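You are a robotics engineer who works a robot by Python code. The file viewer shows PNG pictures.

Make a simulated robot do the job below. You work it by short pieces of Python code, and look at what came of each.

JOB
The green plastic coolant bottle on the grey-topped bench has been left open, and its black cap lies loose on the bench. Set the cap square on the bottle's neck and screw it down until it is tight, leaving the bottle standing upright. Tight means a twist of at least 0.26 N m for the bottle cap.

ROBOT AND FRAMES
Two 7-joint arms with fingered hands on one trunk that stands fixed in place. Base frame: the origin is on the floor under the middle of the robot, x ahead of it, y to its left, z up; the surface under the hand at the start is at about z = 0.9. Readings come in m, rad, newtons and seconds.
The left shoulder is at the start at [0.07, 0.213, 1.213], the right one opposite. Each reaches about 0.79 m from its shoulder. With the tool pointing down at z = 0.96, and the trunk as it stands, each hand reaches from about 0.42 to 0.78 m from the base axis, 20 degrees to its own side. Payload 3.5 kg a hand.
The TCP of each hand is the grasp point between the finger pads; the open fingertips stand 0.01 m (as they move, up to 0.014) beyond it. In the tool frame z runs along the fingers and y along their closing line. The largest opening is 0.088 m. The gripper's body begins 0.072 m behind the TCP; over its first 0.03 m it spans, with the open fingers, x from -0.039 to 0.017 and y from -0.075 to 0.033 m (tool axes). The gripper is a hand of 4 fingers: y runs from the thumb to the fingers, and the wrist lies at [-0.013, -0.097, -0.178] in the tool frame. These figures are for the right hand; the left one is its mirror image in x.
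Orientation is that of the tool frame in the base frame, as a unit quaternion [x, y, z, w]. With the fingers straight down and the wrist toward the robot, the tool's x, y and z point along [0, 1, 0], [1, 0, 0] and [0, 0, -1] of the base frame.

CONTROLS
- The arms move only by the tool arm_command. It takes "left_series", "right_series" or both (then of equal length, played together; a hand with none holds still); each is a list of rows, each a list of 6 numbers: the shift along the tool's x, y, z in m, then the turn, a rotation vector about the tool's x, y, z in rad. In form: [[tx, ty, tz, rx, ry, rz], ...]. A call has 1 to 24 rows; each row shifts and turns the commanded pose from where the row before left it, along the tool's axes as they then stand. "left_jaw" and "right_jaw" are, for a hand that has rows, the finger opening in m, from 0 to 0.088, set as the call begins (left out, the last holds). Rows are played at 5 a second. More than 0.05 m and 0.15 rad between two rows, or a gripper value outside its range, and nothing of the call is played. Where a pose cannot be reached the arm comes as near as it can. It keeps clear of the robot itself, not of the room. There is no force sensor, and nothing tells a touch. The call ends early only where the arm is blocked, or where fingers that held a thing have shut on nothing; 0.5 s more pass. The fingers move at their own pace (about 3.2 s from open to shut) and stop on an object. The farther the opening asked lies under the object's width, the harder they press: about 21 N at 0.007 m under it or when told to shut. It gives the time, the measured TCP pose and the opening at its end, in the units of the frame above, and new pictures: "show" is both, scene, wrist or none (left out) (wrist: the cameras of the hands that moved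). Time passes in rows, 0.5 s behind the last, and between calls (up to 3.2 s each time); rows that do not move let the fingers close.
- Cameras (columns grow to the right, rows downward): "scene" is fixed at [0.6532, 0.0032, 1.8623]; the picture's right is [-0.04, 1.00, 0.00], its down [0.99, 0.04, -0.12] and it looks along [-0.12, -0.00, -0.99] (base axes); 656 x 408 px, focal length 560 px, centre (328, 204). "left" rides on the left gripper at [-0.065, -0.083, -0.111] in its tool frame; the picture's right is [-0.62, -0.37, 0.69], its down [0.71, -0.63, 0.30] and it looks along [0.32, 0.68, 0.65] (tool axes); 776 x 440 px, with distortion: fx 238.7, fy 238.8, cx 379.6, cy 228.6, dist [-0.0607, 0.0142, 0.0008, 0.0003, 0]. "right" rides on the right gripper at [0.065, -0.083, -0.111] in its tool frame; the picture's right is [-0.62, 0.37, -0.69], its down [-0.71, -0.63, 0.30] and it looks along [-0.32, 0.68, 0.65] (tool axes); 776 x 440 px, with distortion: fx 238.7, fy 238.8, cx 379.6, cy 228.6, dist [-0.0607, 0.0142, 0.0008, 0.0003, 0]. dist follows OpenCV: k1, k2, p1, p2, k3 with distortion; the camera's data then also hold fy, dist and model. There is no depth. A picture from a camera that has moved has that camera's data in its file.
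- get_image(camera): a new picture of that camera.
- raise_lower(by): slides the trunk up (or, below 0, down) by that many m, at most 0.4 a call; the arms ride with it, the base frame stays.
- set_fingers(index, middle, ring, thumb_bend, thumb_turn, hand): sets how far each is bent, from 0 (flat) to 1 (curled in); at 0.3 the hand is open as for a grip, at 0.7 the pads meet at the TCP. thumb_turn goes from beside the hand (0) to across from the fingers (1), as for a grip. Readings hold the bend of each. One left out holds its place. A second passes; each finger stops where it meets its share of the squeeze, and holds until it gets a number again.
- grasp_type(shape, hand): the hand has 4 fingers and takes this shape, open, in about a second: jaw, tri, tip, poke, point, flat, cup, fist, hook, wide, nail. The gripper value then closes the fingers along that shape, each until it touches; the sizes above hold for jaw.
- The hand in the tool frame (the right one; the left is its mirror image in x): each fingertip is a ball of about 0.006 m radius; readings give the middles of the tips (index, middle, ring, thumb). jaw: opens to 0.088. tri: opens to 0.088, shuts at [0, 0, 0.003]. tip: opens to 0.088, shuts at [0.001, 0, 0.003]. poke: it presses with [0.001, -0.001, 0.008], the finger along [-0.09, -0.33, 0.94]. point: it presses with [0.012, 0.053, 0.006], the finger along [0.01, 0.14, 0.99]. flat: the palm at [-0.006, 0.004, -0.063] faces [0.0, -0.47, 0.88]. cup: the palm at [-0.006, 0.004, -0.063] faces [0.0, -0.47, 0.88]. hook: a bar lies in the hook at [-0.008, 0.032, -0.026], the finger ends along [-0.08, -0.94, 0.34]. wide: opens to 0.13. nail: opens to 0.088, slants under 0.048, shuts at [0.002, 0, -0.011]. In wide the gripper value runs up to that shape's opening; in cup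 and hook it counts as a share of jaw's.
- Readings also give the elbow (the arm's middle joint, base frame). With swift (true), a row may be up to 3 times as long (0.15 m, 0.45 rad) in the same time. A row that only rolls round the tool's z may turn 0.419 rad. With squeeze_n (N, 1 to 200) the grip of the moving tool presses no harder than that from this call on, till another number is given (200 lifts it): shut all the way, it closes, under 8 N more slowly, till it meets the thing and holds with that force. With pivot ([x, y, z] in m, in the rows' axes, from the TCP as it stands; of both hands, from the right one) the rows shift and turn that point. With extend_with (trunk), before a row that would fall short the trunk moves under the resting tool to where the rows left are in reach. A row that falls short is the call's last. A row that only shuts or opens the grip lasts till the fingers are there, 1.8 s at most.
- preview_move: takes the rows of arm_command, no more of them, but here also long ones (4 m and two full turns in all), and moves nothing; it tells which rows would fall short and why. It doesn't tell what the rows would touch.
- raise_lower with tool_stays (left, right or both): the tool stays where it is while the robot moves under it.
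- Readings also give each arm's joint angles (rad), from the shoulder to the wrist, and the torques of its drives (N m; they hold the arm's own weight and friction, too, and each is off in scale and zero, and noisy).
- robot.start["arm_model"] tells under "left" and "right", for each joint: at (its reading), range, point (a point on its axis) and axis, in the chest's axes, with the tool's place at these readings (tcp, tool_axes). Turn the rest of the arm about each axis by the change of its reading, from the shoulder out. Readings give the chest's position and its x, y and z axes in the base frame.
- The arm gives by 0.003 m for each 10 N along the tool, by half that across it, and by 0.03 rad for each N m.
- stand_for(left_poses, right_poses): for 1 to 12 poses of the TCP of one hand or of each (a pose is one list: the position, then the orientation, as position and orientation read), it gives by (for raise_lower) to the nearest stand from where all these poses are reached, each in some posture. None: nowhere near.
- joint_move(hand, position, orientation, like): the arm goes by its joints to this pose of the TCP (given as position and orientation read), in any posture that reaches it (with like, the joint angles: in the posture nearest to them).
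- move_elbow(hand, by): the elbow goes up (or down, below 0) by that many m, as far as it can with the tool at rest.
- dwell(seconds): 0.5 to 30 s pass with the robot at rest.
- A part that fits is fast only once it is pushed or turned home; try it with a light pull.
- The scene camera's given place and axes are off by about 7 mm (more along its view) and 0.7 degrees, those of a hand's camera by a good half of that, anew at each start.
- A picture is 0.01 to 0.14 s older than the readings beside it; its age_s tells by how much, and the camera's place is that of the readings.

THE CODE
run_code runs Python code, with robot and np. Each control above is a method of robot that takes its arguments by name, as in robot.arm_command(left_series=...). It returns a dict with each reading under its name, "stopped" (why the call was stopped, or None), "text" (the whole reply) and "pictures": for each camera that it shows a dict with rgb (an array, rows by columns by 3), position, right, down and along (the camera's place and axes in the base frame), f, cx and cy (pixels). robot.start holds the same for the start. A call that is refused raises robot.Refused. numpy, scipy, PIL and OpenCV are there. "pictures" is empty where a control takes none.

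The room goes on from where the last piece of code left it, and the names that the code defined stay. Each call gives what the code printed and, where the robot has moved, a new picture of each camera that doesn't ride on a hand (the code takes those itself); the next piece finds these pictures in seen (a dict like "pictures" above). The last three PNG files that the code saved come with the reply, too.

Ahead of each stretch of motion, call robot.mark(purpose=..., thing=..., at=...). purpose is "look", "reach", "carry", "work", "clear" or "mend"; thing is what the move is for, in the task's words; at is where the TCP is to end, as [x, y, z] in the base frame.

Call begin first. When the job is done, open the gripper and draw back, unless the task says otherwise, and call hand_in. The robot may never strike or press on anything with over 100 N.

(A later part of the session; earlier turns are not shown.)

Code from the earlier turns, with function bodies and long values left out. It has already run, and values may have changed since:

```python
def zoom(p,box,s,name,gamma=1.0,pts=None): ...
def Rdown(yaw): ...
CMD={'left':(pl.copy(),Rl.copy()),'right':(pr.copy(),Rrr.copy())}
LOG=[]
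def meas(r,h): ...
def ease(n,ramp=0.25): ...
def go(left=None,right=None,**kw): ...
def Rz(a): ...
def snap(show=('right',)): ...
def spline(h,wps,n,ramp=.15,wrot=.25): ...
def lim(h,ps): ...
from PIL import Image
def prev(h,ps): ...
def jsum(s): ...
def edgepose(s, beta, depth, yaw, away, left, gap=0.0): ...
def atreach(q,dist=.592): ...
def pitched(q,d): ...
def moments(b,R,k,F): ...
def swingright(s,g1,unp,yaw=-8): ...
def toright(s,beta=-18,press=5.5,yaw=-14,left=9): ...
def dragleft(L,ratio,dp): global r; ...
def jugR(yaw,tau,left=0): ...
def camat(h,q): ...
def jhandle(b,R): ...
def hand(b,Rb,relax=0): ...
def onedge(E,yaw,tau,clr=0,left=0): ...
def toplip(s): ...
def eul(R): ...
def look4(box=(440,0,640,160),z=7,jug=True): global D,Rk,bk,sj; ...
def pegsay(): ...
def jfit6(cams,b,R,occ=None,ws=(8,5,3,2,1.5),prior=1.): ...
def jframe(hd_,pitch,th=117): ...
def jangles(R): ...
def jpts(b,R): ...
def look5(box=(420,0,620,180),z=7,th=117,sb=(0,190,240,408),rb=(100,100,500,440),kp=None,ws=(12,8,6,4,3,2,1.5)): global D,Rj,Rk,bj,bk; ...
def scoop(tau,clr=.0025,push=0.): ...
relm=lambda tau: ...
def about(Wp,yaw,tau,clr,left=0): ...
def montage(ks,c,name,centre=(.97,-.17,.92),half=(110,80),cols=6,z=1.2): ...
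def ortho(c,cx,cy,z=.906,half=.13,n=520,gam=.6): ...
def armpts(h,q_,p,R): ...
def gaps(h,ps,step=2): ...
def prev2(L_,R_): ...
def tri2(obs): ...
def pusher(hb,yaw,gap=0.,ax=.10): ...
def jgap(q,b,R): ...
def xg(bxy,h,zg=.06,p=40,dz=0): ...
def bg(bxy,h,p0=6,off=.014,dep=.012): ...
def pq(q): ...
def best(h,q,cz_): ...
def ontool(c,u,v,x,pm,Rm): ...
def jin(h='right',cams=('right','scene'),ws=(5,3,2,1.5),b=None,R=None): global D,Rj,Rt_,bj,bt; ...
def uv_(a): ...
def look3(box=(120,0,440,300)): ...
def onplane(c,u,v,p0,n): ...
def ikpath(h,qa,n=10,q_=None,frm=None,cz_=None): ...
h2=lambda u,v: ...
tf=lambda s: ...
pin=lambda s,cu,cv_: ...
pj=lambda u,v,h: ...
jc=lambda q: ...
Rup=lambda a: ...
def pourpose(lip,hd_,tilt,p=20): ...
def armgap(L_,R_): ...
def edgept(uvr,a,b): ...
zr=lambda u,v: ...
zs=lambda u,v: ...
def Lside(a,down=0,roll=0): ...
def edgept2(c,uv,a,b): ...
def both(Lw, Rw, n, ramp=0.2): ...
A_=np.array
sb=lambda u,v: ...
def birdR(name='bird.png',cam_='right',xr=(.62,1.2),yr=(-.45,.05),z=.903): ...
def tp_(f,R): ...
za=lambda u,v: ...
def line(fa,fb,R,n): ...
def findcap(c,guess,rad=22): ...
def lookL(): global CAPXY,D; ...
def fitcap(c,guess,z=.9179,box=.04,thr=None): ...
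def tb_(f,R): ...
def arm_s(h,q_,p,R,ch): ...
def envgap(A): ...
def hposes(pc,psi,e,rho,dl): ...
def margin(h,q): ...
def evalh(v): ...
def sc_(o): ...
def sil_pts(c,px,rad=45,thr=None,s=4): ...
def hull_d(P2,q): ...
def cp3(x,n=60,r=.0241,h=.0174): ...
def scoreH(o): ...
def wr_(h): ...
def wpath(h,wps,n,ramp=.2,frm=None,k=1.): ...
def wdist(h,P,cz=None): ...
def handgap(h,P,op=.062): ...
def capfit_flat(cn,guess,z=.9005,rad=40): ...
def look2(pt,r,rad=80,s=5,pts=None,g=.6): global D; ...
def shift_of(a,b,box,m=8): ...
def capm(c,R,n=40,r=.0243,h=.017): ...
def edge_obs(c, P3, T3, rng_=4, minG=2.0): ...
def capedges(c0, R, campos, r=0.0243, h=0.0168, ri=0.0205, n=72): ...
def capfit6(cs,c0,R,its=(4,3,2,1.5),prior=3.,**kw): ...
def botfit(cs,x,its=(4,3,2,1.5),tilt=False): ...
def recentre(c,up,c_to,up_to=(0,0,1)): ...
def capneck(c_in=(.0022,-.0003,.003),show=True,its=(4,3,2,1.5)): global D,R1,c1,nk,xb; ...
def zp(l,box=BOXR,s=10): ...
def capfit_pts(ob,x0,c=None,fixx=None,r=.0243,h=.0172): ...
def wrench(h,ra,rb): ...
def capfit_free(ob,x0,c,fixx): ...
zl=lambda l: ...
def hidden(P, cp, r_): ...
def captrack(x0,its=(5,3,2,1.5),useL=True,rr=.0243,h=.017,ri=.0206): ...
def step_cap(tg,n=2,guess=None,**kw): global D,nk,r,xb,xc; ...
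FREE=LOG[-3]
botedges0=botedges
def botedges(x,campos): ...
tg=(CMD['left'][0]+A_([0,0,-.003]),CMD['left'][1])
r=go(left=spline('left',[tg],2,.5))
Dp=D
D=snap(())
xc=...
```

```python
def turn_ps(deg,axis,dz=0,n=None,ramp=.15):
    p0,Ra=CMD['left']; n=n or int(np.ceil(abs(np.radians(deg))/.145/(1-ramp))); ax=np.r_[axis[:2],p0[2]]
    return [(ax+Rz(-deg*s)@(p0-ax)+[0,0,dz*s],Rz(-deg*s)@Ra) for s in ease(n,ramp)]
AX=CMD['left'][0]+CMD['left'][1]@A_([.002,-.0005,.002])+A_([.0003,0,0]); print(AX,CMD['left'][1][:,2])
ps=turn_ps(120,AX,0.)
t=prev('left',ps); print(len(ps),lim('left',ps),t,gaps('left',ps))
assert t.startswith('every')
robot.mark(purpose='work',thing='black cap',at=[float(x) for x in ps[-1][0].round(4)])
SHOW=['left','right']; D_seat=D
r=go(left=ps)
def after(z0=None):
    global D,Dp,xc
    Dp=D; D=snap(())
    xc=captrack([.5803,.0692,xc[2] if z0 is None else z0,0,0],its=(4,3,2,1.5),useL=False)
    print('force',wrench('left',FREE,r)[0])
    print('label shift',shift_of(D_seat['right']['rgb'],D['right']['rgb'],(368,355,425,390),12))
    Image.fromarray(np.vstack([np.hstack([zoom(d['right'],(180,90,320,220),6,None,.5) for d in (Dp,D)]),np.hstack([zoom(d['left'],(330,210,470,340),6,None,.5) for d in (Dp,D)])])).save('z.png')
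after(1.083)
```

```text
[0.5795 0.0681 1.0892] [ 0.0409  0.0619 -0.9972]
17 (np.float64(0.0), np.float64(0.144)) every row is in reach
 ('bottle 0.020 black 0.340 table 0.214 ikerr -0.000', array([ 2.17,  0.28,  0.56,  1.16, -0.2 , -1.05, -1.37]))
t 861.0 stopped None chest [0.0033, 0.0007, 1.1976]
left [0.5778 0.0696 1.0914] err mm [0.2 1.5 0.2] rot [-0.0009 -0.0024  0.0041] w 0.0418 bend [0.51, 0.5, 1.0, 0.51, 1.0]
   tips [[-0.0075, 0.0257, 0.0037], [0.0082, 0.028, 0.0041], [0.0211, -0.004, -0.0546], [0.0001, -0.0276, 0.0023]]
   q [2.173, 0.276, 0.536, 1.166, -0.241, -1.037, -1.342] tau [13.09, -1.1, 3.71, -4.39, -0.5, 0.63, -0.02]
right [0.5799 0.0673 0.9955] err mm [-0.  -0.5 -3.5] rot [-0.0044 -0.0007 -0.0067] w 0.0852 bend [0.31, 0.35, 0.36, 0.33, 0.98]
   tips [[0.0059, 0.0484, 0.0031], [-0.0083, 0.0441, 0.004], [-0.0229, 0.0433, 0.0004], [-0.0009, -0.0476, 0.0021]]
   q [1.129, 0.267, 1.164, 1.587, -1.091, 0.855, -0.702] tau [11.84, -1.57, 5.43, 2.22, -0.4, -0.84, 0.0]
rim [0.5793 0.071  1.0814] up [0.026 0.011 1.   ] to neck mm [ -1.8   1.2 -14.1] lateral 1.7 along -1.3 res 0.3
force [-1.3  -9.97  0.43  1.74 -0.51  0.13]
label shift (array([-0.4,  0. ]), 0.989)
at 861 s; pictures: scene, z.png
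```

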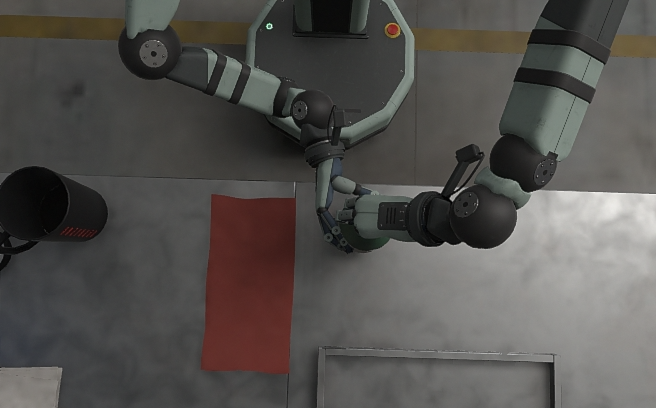

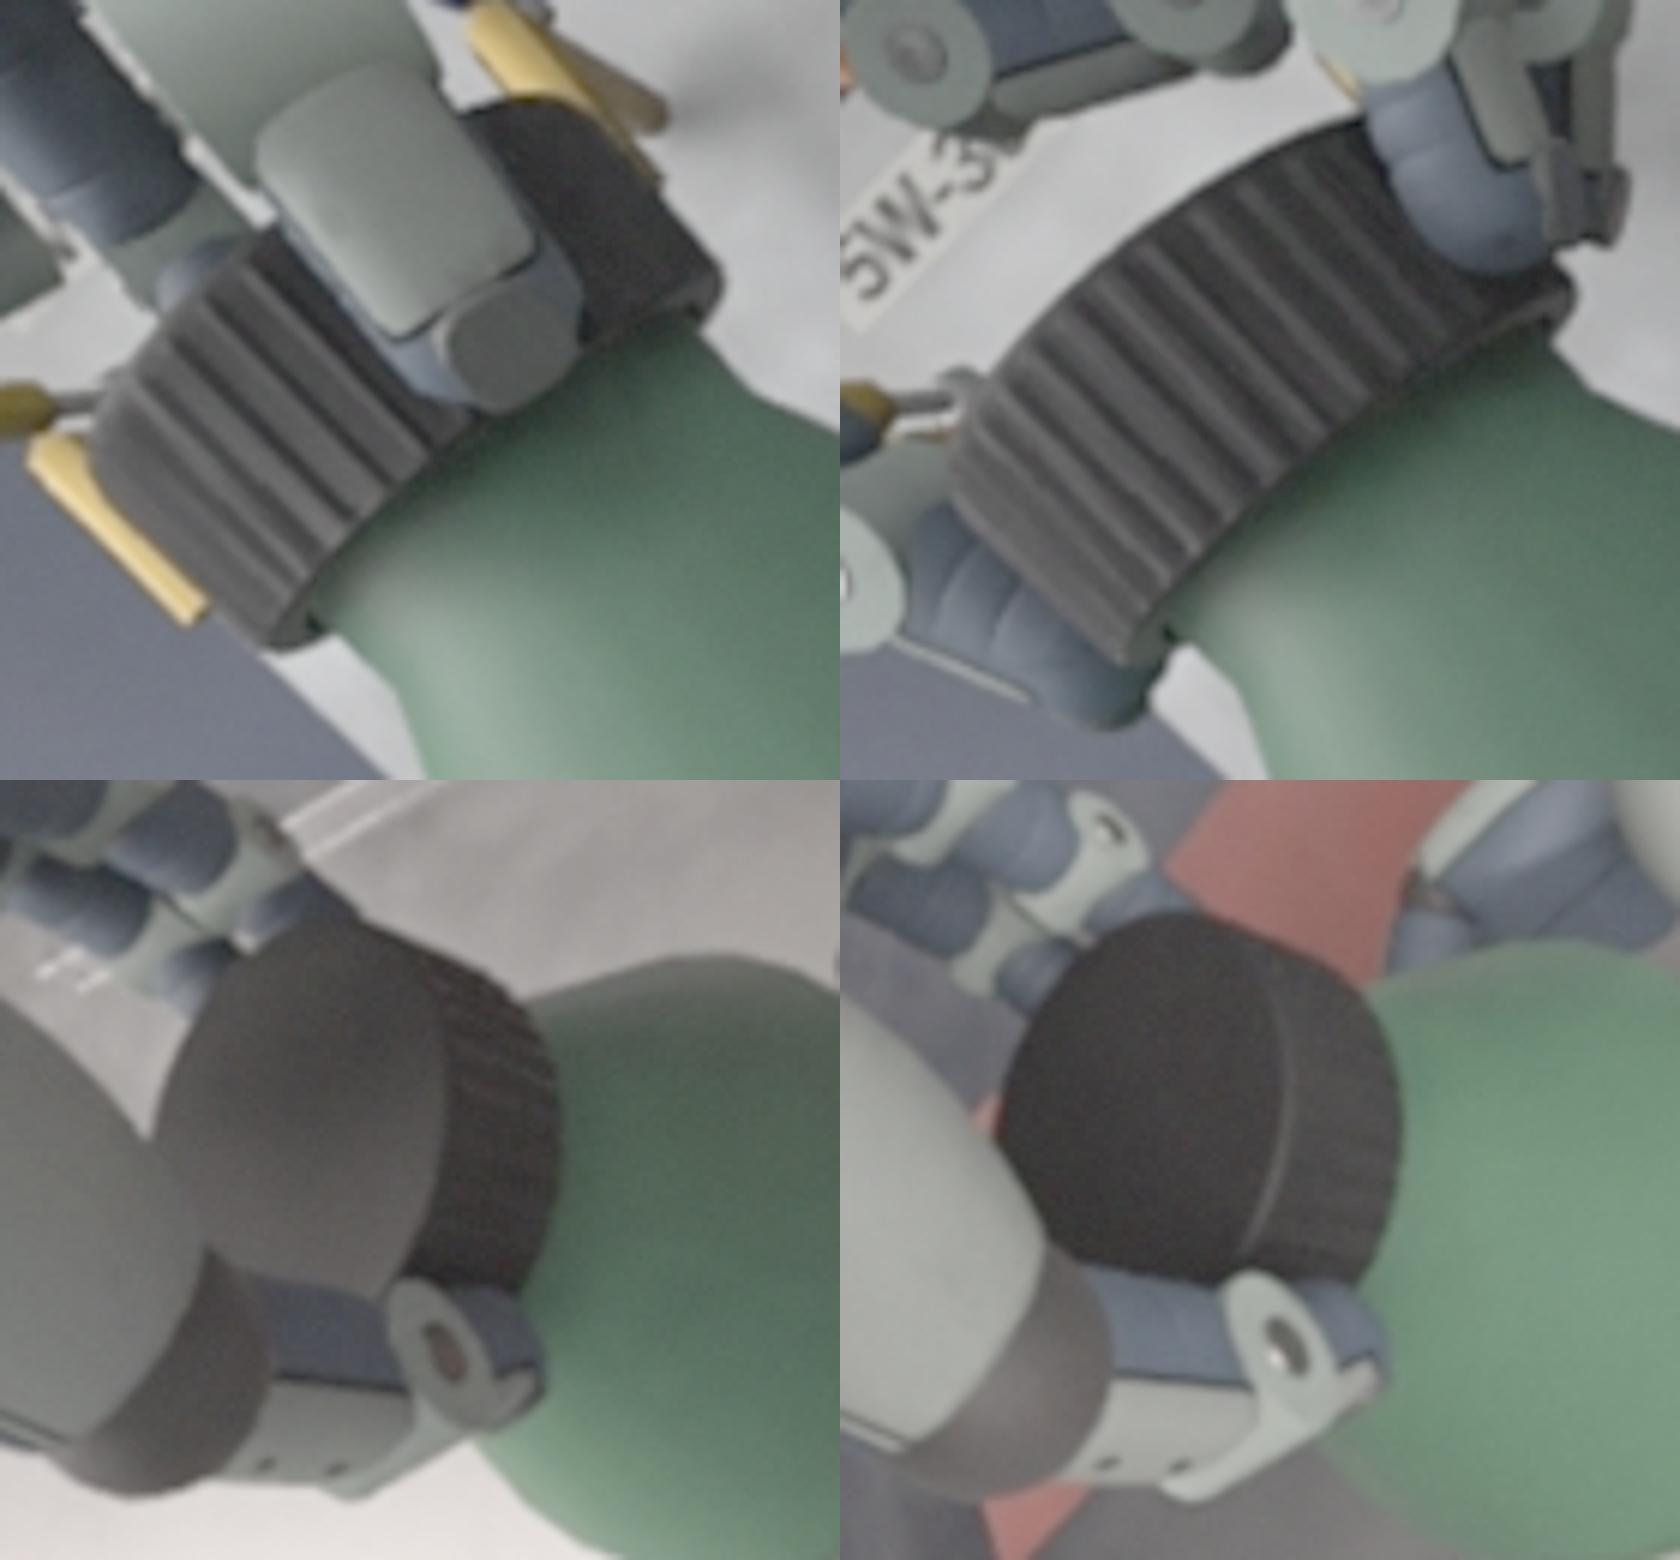

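```python
def roll_ps(p,y0,y1,n,ramp=.25,dz=0): return [(A_(p)+[0,0,dz*s],Rdown(y0+(y1-y0)*s)) for s in ease(n,ramp)]
def yaw_of(R): return np.degrees(np.arctan2(R[1,1],R[0,1]))
y0=yaw_of(CMD['left'][1]); PT=A_([.5793,.0688,1.0935])
back=[CMD['left'],(PT,Rdown(y0))]+roll_ps(PT,y0,28,8)
fwd=roll_ps(PT,28,-96,10,dz=-.0012)
t=prev('left',back+fwd); print(y0,lim('left',back+fwd),t); assert t.startswith('every')
r=go(left=back,left_jaw=.064); FREE28=r
after()
```

```text
-94.08623490157056 (np.float64(0.003), np.float64(0.355)) every row is in reach

t 864.4 stopped None chest [0.0037, 0.0002, 1.1976]
left [0.5793 0.0697 1.0916] err mm [ 0.   0.9 -1.9] rot [-0.0017  0.001   0.0026] w 0.0646 bend [0.41, 0.41, 0.95, 0.41, 0.99]
   tips [[-0.007, 0.0378, 0.005], [0.0076, 0.0376, 0.0045], [0.0208, -0.0061, -0.0472], [0.0008, -0.0387, 0.0028]]
   q [2.416, -0.124, 0.684, 1.471, 0.974, -0.335, 0.37] tau [11.63, 3.0, 2.27, -5.06, 0.24, 0.43, 0.09]
right [0.58   0.0673 0.9954] err mm [ 0.1 -0.5 -3.6] rot [-0.0063 -0.0001 -0.0048] w 0.0792 bend [0.31, 0.36, 0.37, 0.34, 0.98]
   tips [[0.0059, 0.0484, 0.0031], [-0.0087, 0.0429, 0.0035], [-0.0225, 0.0428, 0.0015], [-0.0008, -0.0497, 0.002]]
   q [1.131, 0.269, 1.164, 1.59, -1.089, 0.857, -0.702] tau [12.37, 0.1, 5.41, 1.68, -0.71, -0.32, -0.04]
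rim [0.5852 0.0715 1.0826] up [-0.071  0.017  0.997] to neck mm [  4.1   1.7 -12.9] lateral 0.3 along 4.4 res 0.32
force [-0.69 -2.34 -1.46  0.66 -0.33  0.32]
label shift (array([-0.2,  1.8]), 0.978)
at 864 s; pictures: scene, z.png
```

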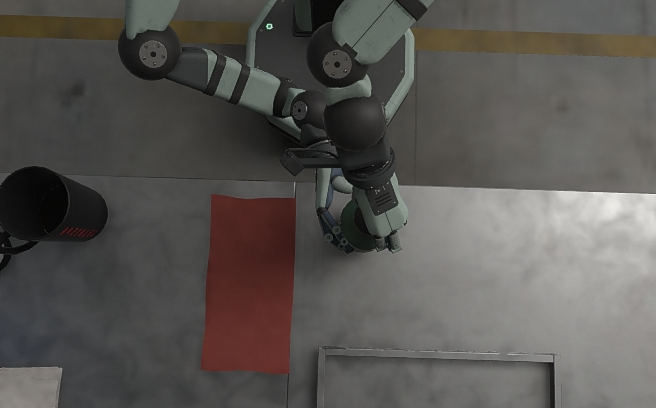

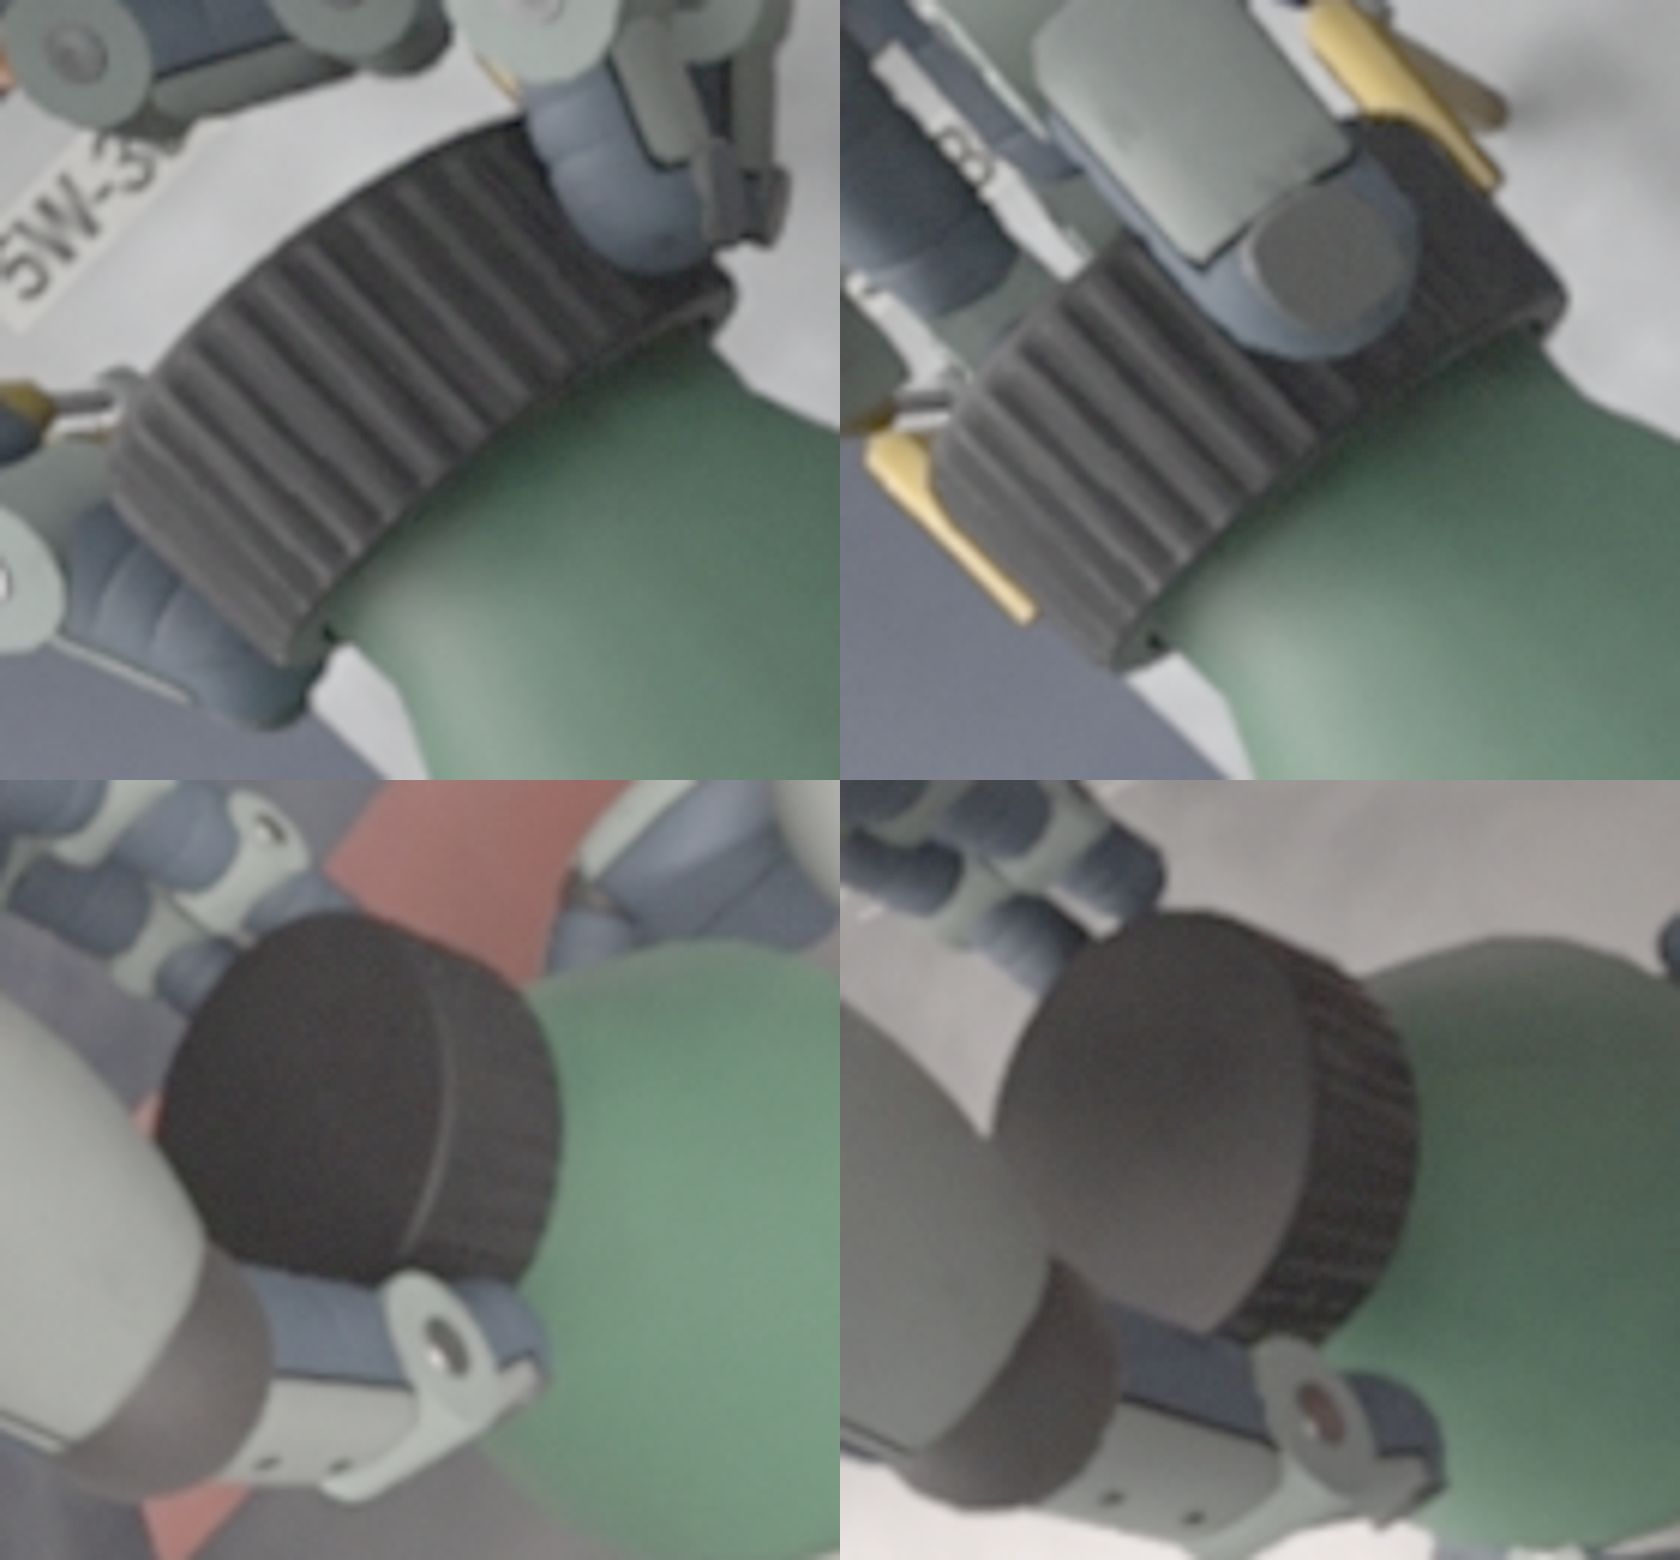

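```python
def botedges(x,campos):
    P,T=botedges0(x,campos); m=P[:,2]<.15
    return P[m],T[m]
def botnow():
    pr,Rr_=meas(LOG[-1],'right'); x,n_,e=botfit([D['right']],[.5802,.069,.9018,0,0]); print('bottle',x[:3],e,'in right tool',((np.r_[x[:2],pr[2]]-pr)@Rr_).round(4)); return x
Dn=D; D=D_seat; botnow(); D=Dn; x=botnow()
assert np.hypot(x[0]-.5802,x[1]-.069)<.004
r=go(left=[CMD['left']]*2+fwd,left_jaw=0,squeeze_n=10)
after(1.0812); botnow()
```

```text
bottle [0.5796 0.0694 0.9022] 0.2 in right tool [ 0.     -0.0015  0.0015]
bottle [0.5781 0.071  0.9019] 0.16 in right tool [ 0.     -0.0037  0.0019]
t 868.4 stopped None chest [0.0035, -0.0001, 1.1967]
left [0.5804 0.0702 1.0905] err mm [ 1.1  1.4 -1.8] rot [0.     0.     0.0007] w 0.0408 bend [0.52, 0.52, 1.0, 0.52, 1.0]
   tips [[-0.0065, 0.0252, 0.0026], [0.0082, 0.0265, 0.0036], [0.0207, -0.0027, -0.0547], [-0.0016, -0.0285, 0.0014]]
   q [2.145, 0.218, 0.538, 1.068, -0.209, -1.143, -1.347] tau [15.02, -0.19, 3.78, -5.39, -0.6, 0.34, -0.05]
right [0.58   0.0678 0.9956] err mm [ 0.1 -0.  -3.4] rot [-0.005  -0.0026 -0.0048] w 0.082 bend [0.31, 0.36, 0.36, 0.33, 0.97]
   tips [[0.0059, 0.0484, 0.0031], [-0.0088, 0.0438, 0.0045], [-0.0225, 0.0428, 0.0015], [-0.0001, -0.0489, 0.0021]]
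   q [1.131, 0.267, 1.164, 1.59, -1.089, 0.859, -0.703] tau [11.59, -0.36, 5.29, 1.39, -0.64, -0.42, 0.02]
rim [0.5812 0.0713 1.08  ] up [0.027 0.014 1.   ] to neck mm [  0.1   1.5 -15.5] lateral 1.4 along 0.5 res 0.34
force [-1.98 -7.62  4.48  1.89 -0.55 -0.08]
label shift (array([-2.6, -0.6]), 0.987)
bottle [0.5804 0.0709 0.902 ] 0.23 in right tool [ 0.     -0.0015  0.0028]
at 868 s; pictures: scene, z.png
```

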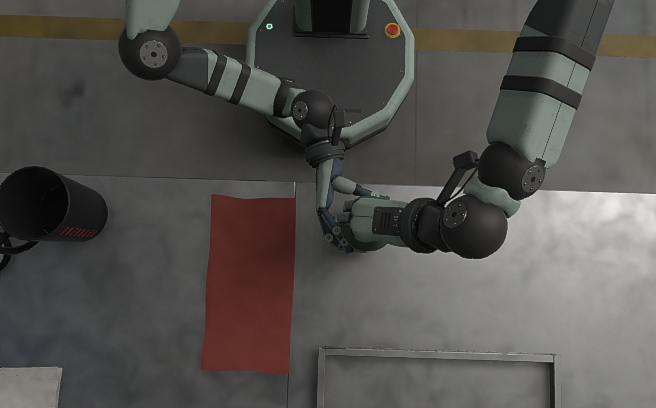

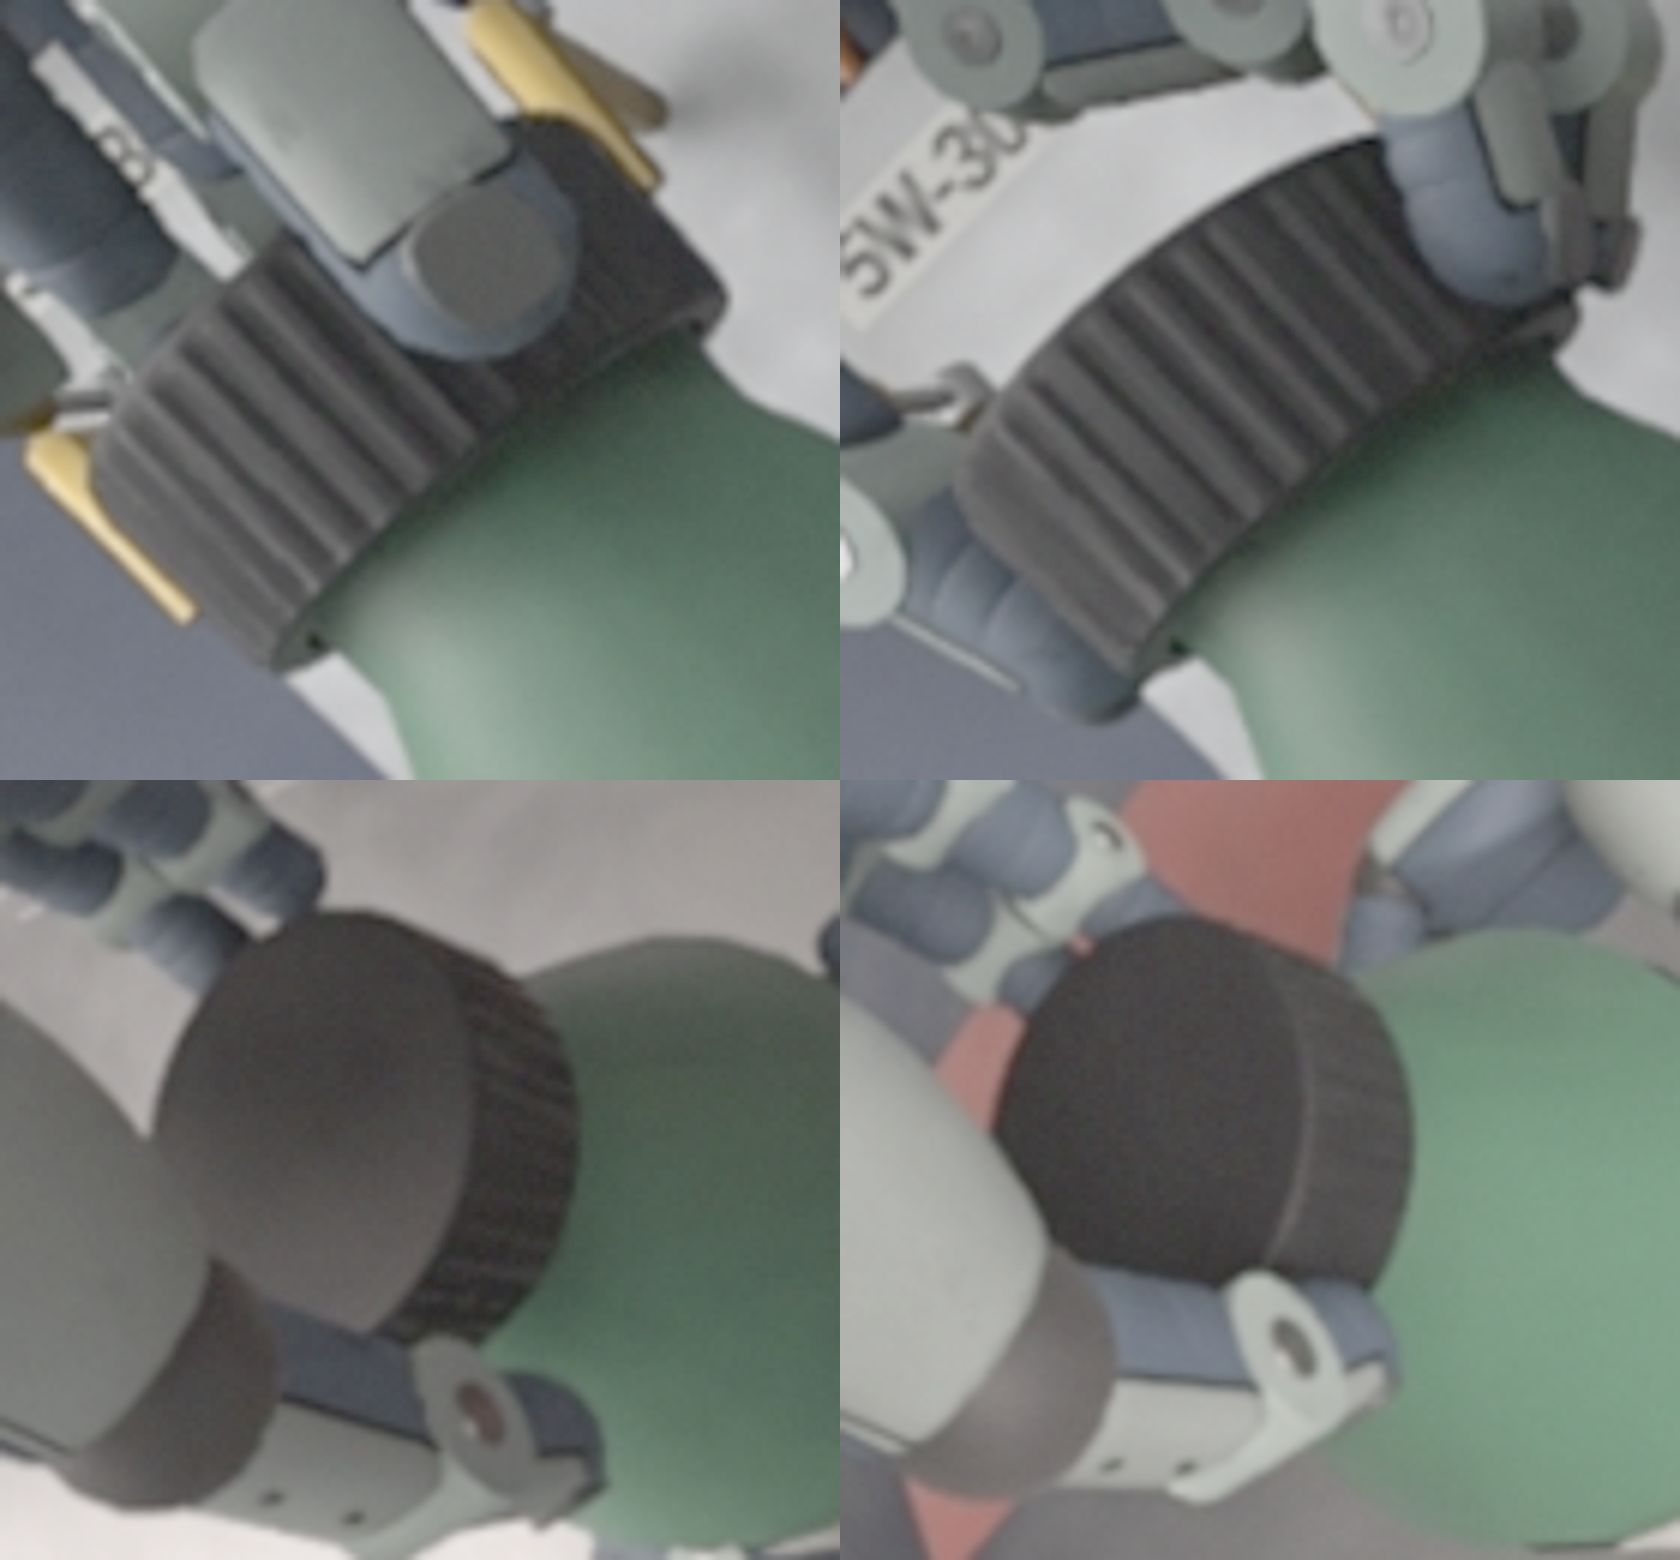

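```python
PT=A_([.5793,.0692,1.0923]); END2=r
back=[CMD['left'],(PT,Rdown(-96))]+roll_ps(PT,-96,28,8)
r=go(left=back,right=[CMD['right']]*len(back),left_jaw=.064,squeeze_n=14)
D=snap(()); x=botnow()
assert np.hypot(x[0]-.5802,x[1]-.070)<.004
r=go(left=[CMD['left']]*2+roll_ps(PT,28,-22,6,.3,dz=-.0005),left_jaw=0)
after(1.0795); botnow()
```

```text
t 871.8 stopped None chest [0.0033, 0.0006, 1.1963]
left [0.5794 0.0682 1.092 ] err mm [ 0.1 -1.  -0.3] rot [0.     0.     0.0088] w 0.0652 bend [0.41, 0.41, 0.95, 0.4, 0.99]
   tips [[-0.0076, 0.0384, 0.0046], [0.0082, 0.0371, 0.0042], [0.0203, -0.0065, -0.0476], [0.0003, -0.0386, 0.0029]]
   q [2.424, -0.136, 0.667, 1.473, 0.955, -0.351, 0.386] tau [11.63, 3.11, 2.05, -5.36, 0.32, 0.34, 0.06]
right [0.5795 0.0676 0.9955] err mm [-0.4 -0.2 -3.5] rot [-0.0069 -0.002  -0.0029] w 0.078 bend [0.34, 0.37, 0.37, 0.34, 0.98]
   tips [[0.005, 0.0453, 0.0037], [-0.0095, 0.0413, 0.004], [-0.0225, 0.0428, 0.0015], [-0.0008, -0.0478, 0.0016]]
   q [1.133, 0.269, 1.164, 1.592, -1.087, 0.857, -0.702] tau [13.04, 0.86, 5.85, 1.33, -0.87, -0.02, 0.0]
bottle [0.5791 0.0719 0.9022] 0.24 in right tool [ 0.     -0.0028  0.0033]
t 875.0 stopped None chest [0.0041, 0.0001, 1.1971]
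left [0.5814 0.0695 1.0908] err mm [ 2.1  0.3 -1. ] rot [-0.0033 -0.0022  0.0097] w 0.0397 bend [0.52, 0.52, 1.0, 0.54, 0.98]
   tips [[-0.007, 0.0261, 0.0035], [0.0089, 0.0254, 0.004], [0.0203, -0.0053, -0.0546], [-0.0052, -0.0266, 0.0021]]
   q [2.45, 0.197, 0.607, 1.658, 0.422, -0.216, -0.407] tau [11.29, -0.08, 4.4, -3.93, -0.91, -0.24, -0.19]
right [0.5795 0.0687 0.9964] err mm [-0.4  0.9 -2.6] rot [-0.0063 -0.0033 -0.0162] w 0.0816 bend [0.32, 0.36, 0.37, 0.32, 0.98]
   tips [[0.0049, 0.0473, 0.0032], [-0.0093, 0.0431, 0.0045], [-0.0225, 0.0428, 0.0015], [0.0003, -0.0484, 0.0023]]
   q [1.127, 0.262, 1.161, 1.585, -1.108, 0.864, -0.716] tau [12.68, -0.82, 6.03, 1.62, -0.46, -0.86, 0.09]
rim [0.5805 0.0725 1.0796] up [ 0.023 -0.005  1.   ] to neck mm [ -0.6   2.7 -15.9] lateral 2.8 along 0.3 res 0.25
force [-0.17 -9.59 -1.83  1.46  0.28  0.27]
label shift (array([-4.6, -0.2]), 0.89)
bottle [0.574  0.0679 0.9054] 0.25 in right tool [ 0.     -0.004  -0.0039]
at 875 s; pictures: scene, z.png
```

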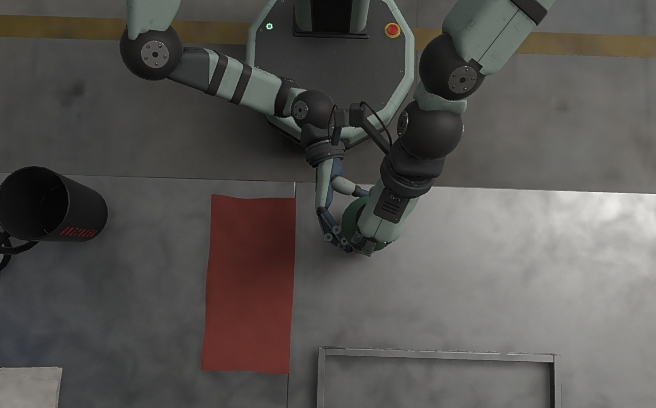

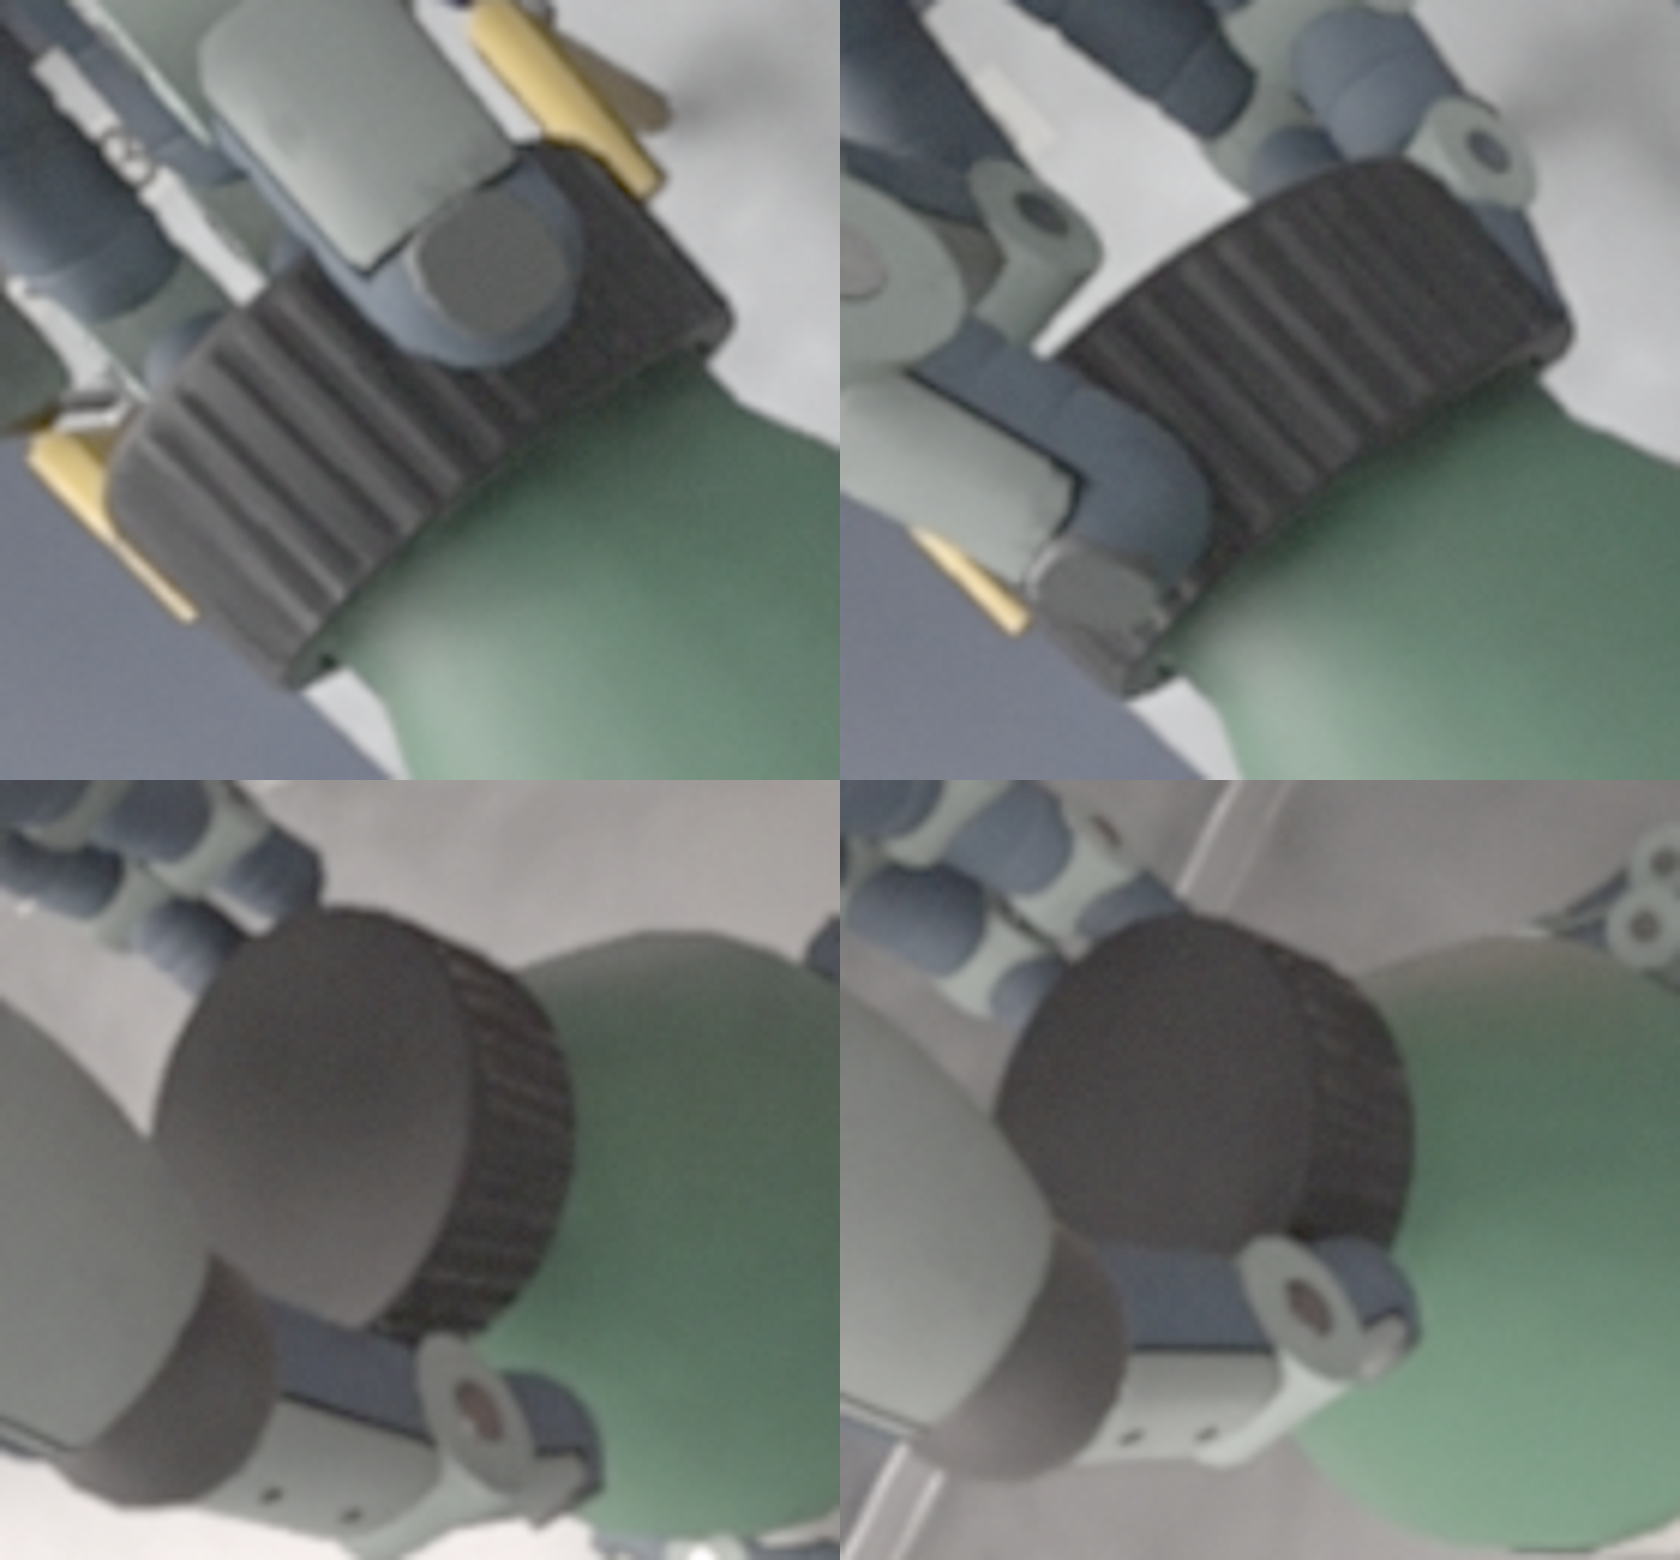

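```python
D3=D
Image.fromarray(np.hstack([zoom(d['right'],(180,80,520,430),3,None,.6) for d in (Dp,D)])).save('z.png')
print(wrench('left',r,r)[1].round(3)); print(wrench('right',LOG[-2],r))
print(r['text'][:1500])
```

```text
[[ 0.105  0.     0.507  0.    -1.     0.   ]
 [ 0.091  0.242  0.11  -0.77   0.     0.638]
 [-0.087 -0.449  0.189 -0.625 -0.196 -0.755]
 [-0.344 -0.041 -0.306  0.337  0.805 -0.488]
 [ 0.011  0.253 -0.062  0.684  0.146  0.714]
 [ 0.183  0.013  0.086 -0.042 -0.97   0.239]
 [-0.001 -0.031  0.008 -0.564  0.221  0.795]]
(array([ 2.45,  3.75, -1.62,  0.35, -0.53,  0.41]), array([[ 0.2001,  0.    ,  0.5061,  0.    , -1.    ,  0.    ],
       [ 0.253 , -0.5429, -0.1203, -0.4294,  0.    , -0.9031],
       [ 0.168 , -0.0354,  0.3754,  0.8723, -0.259 , -0.4148],
       [-0.2842,  0.2252,  0.066 ,  0.487 ,  0.3848,  0.784 ],
       [-0.0473,  0.1334, -0.176 , -0.8728,  0.2463,  0.4213],
       [ 0.0743, -0.136 , -0.1306, -0.1898,  0.6241, -0.758 ],
       [ 0.0036, -0.0119,  0.0297,  0.9557,  0.2942,  0.0029]]))
time_s: 875.0
left_position: [0.5814, 0.0695, 1.0908]
left_orientation: [0.826, 0.563, 0.0, 0.002]
left_width: 0.0397
left_shape: tri
left_bend: [0.52, 0.52, 1.0, 0.54, 0.98]
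left_fingertips: [[-0.007, 0.0261, 0.0035], [0.0089, 0.0254, 0.004], [0.0203, -0.0053, -0.0546], [-0.0052, -0.0266, 0.0021]]
left_joint angles: [2.45, 0.197, 0.607, 1.658, 0.422, -0.216, -0.407]
left_joint torques: [11.29, -0.08, 4.4, -3.93, -0.91, -0.24, -0.19]
left_elbow: [0.2745, 0.2537, 1.4091]
right_position: [0.5795, 0.0687, 0.9964]
right_orientation: [0.63, 0.324, 0.63, -0.319]
right_width: 0.0816
right_shape: wide
right_bend: [0.32, 0.36, 0.37, 0.32, 0.98]
right_fingertips: [[0.0049, 0.0473, 0.0032], [-0.0093, 0.0431, 0.0045], [-0.0225, 0.0428, 0.0015], [0.0003, -0.0484, 0.0023]]
right_joint angles: [1.127, 0.262, 1.161, 1.585, -1.108, 0.864, -0.716]
right_joint torques: [12.68, -0.82, 6.03, 1.62, -0.46, -0.86, 0.09]
right_elbow: [0.329, -0.2635, 1.0639]
left joints allow a turn about the tool's z of: [1.745, -1.222]
trunk travel left (down, up): [-0.76, 0.08]
chest position: [0.0041, 0.0001, 1.1971]
chest axes: [[1.0, -0.0002, -0.0037], [0.0002, 1.0, -0.0002], [0.0037, 0.0002, 1.0]]
at 875 s; pictures: none, as the robot has not moved
```

```python
FREE3=LOG[-2]
ps=[CMD['left']]*2+roll_ps(CMD['left'][0]+[0,.0008,0],-22,-47,5,.3)
r=go(left=ps,right=[CMD['right']]*len(ps),squeeze_n=21)
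after(1.0795); botnow()
print('right wrench',wrench('right',FREE3,r)[0])
Image.fromarray(np.hstack([zoom(d['right'],(180,80,500,430),3,None,.6) for d in (Dp,D)])).save('z2.png')
```

```text
t 876.8 stopped None chest [0.0044, 0.002, 1.1975]
left [0.5778 0.0706 1.0905] err mm [-1.5  0.6 -1.3] rot [-0.0033  0.003   0.0075] w 0.0328 bend [0.59, 0.51, 1.0, 0.58, 1.0]
   tips [[-0.0087, 0.0189, 0.0031], [0.0064, 0.0268, 0.0037], [0.0203, -0.0053, -0.0546], [0.0014, -0.0239, 0.0028]]
   q [2.396, 0.279, 0.555, 1.566, 0.175, -0.431, -0.813] tau [11.47, -0.5, 3.43, -5.45, -0.68, 0.47, -0.17]
right [0.5804 0.0677 0.9962] err mm [ 0.5 -0.1 -2.8] rot [-0.0044 -0.0007 -0.0156] w 0.0787 bend [0.35, 0.37, 0.37, 0.34, 0.98]
   tips [[0.0052, 0.0429, 0.0042], [-0.0088, 0.0421, 0.0034], [-0.0231, 0.0424, 0.0002], [0.0, -0.043, 0.0033]]
   q [1.129, 0.262, 1.164, 1.583, -1.098, 0.864, -0.71] tau [11.64, -1.0, 4.99, 2.68, -0.46, -1.01, 0.07]
rim [0.5822 0.0728 1.0795] up [-0.038 -0.036  0.999] to neck mm [  1.1   3.  -16. ] lateral 2.5 along 2.0 res 0.29
force [  7.19 -10.01  -2.23   1.5    0.9   -0.22]
label shift (array([-12. ,  -2.6]), 0.788)
bottle [0.5787 0.0678 0.9055] 0.51 in right tool [ 0.     -0.0014 -0.0009]
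right wrench [-3.11  1.34 -1.86  0.34 -0.59  0.49]
at 877 s; pictures: scene, z.png, z2.png
```

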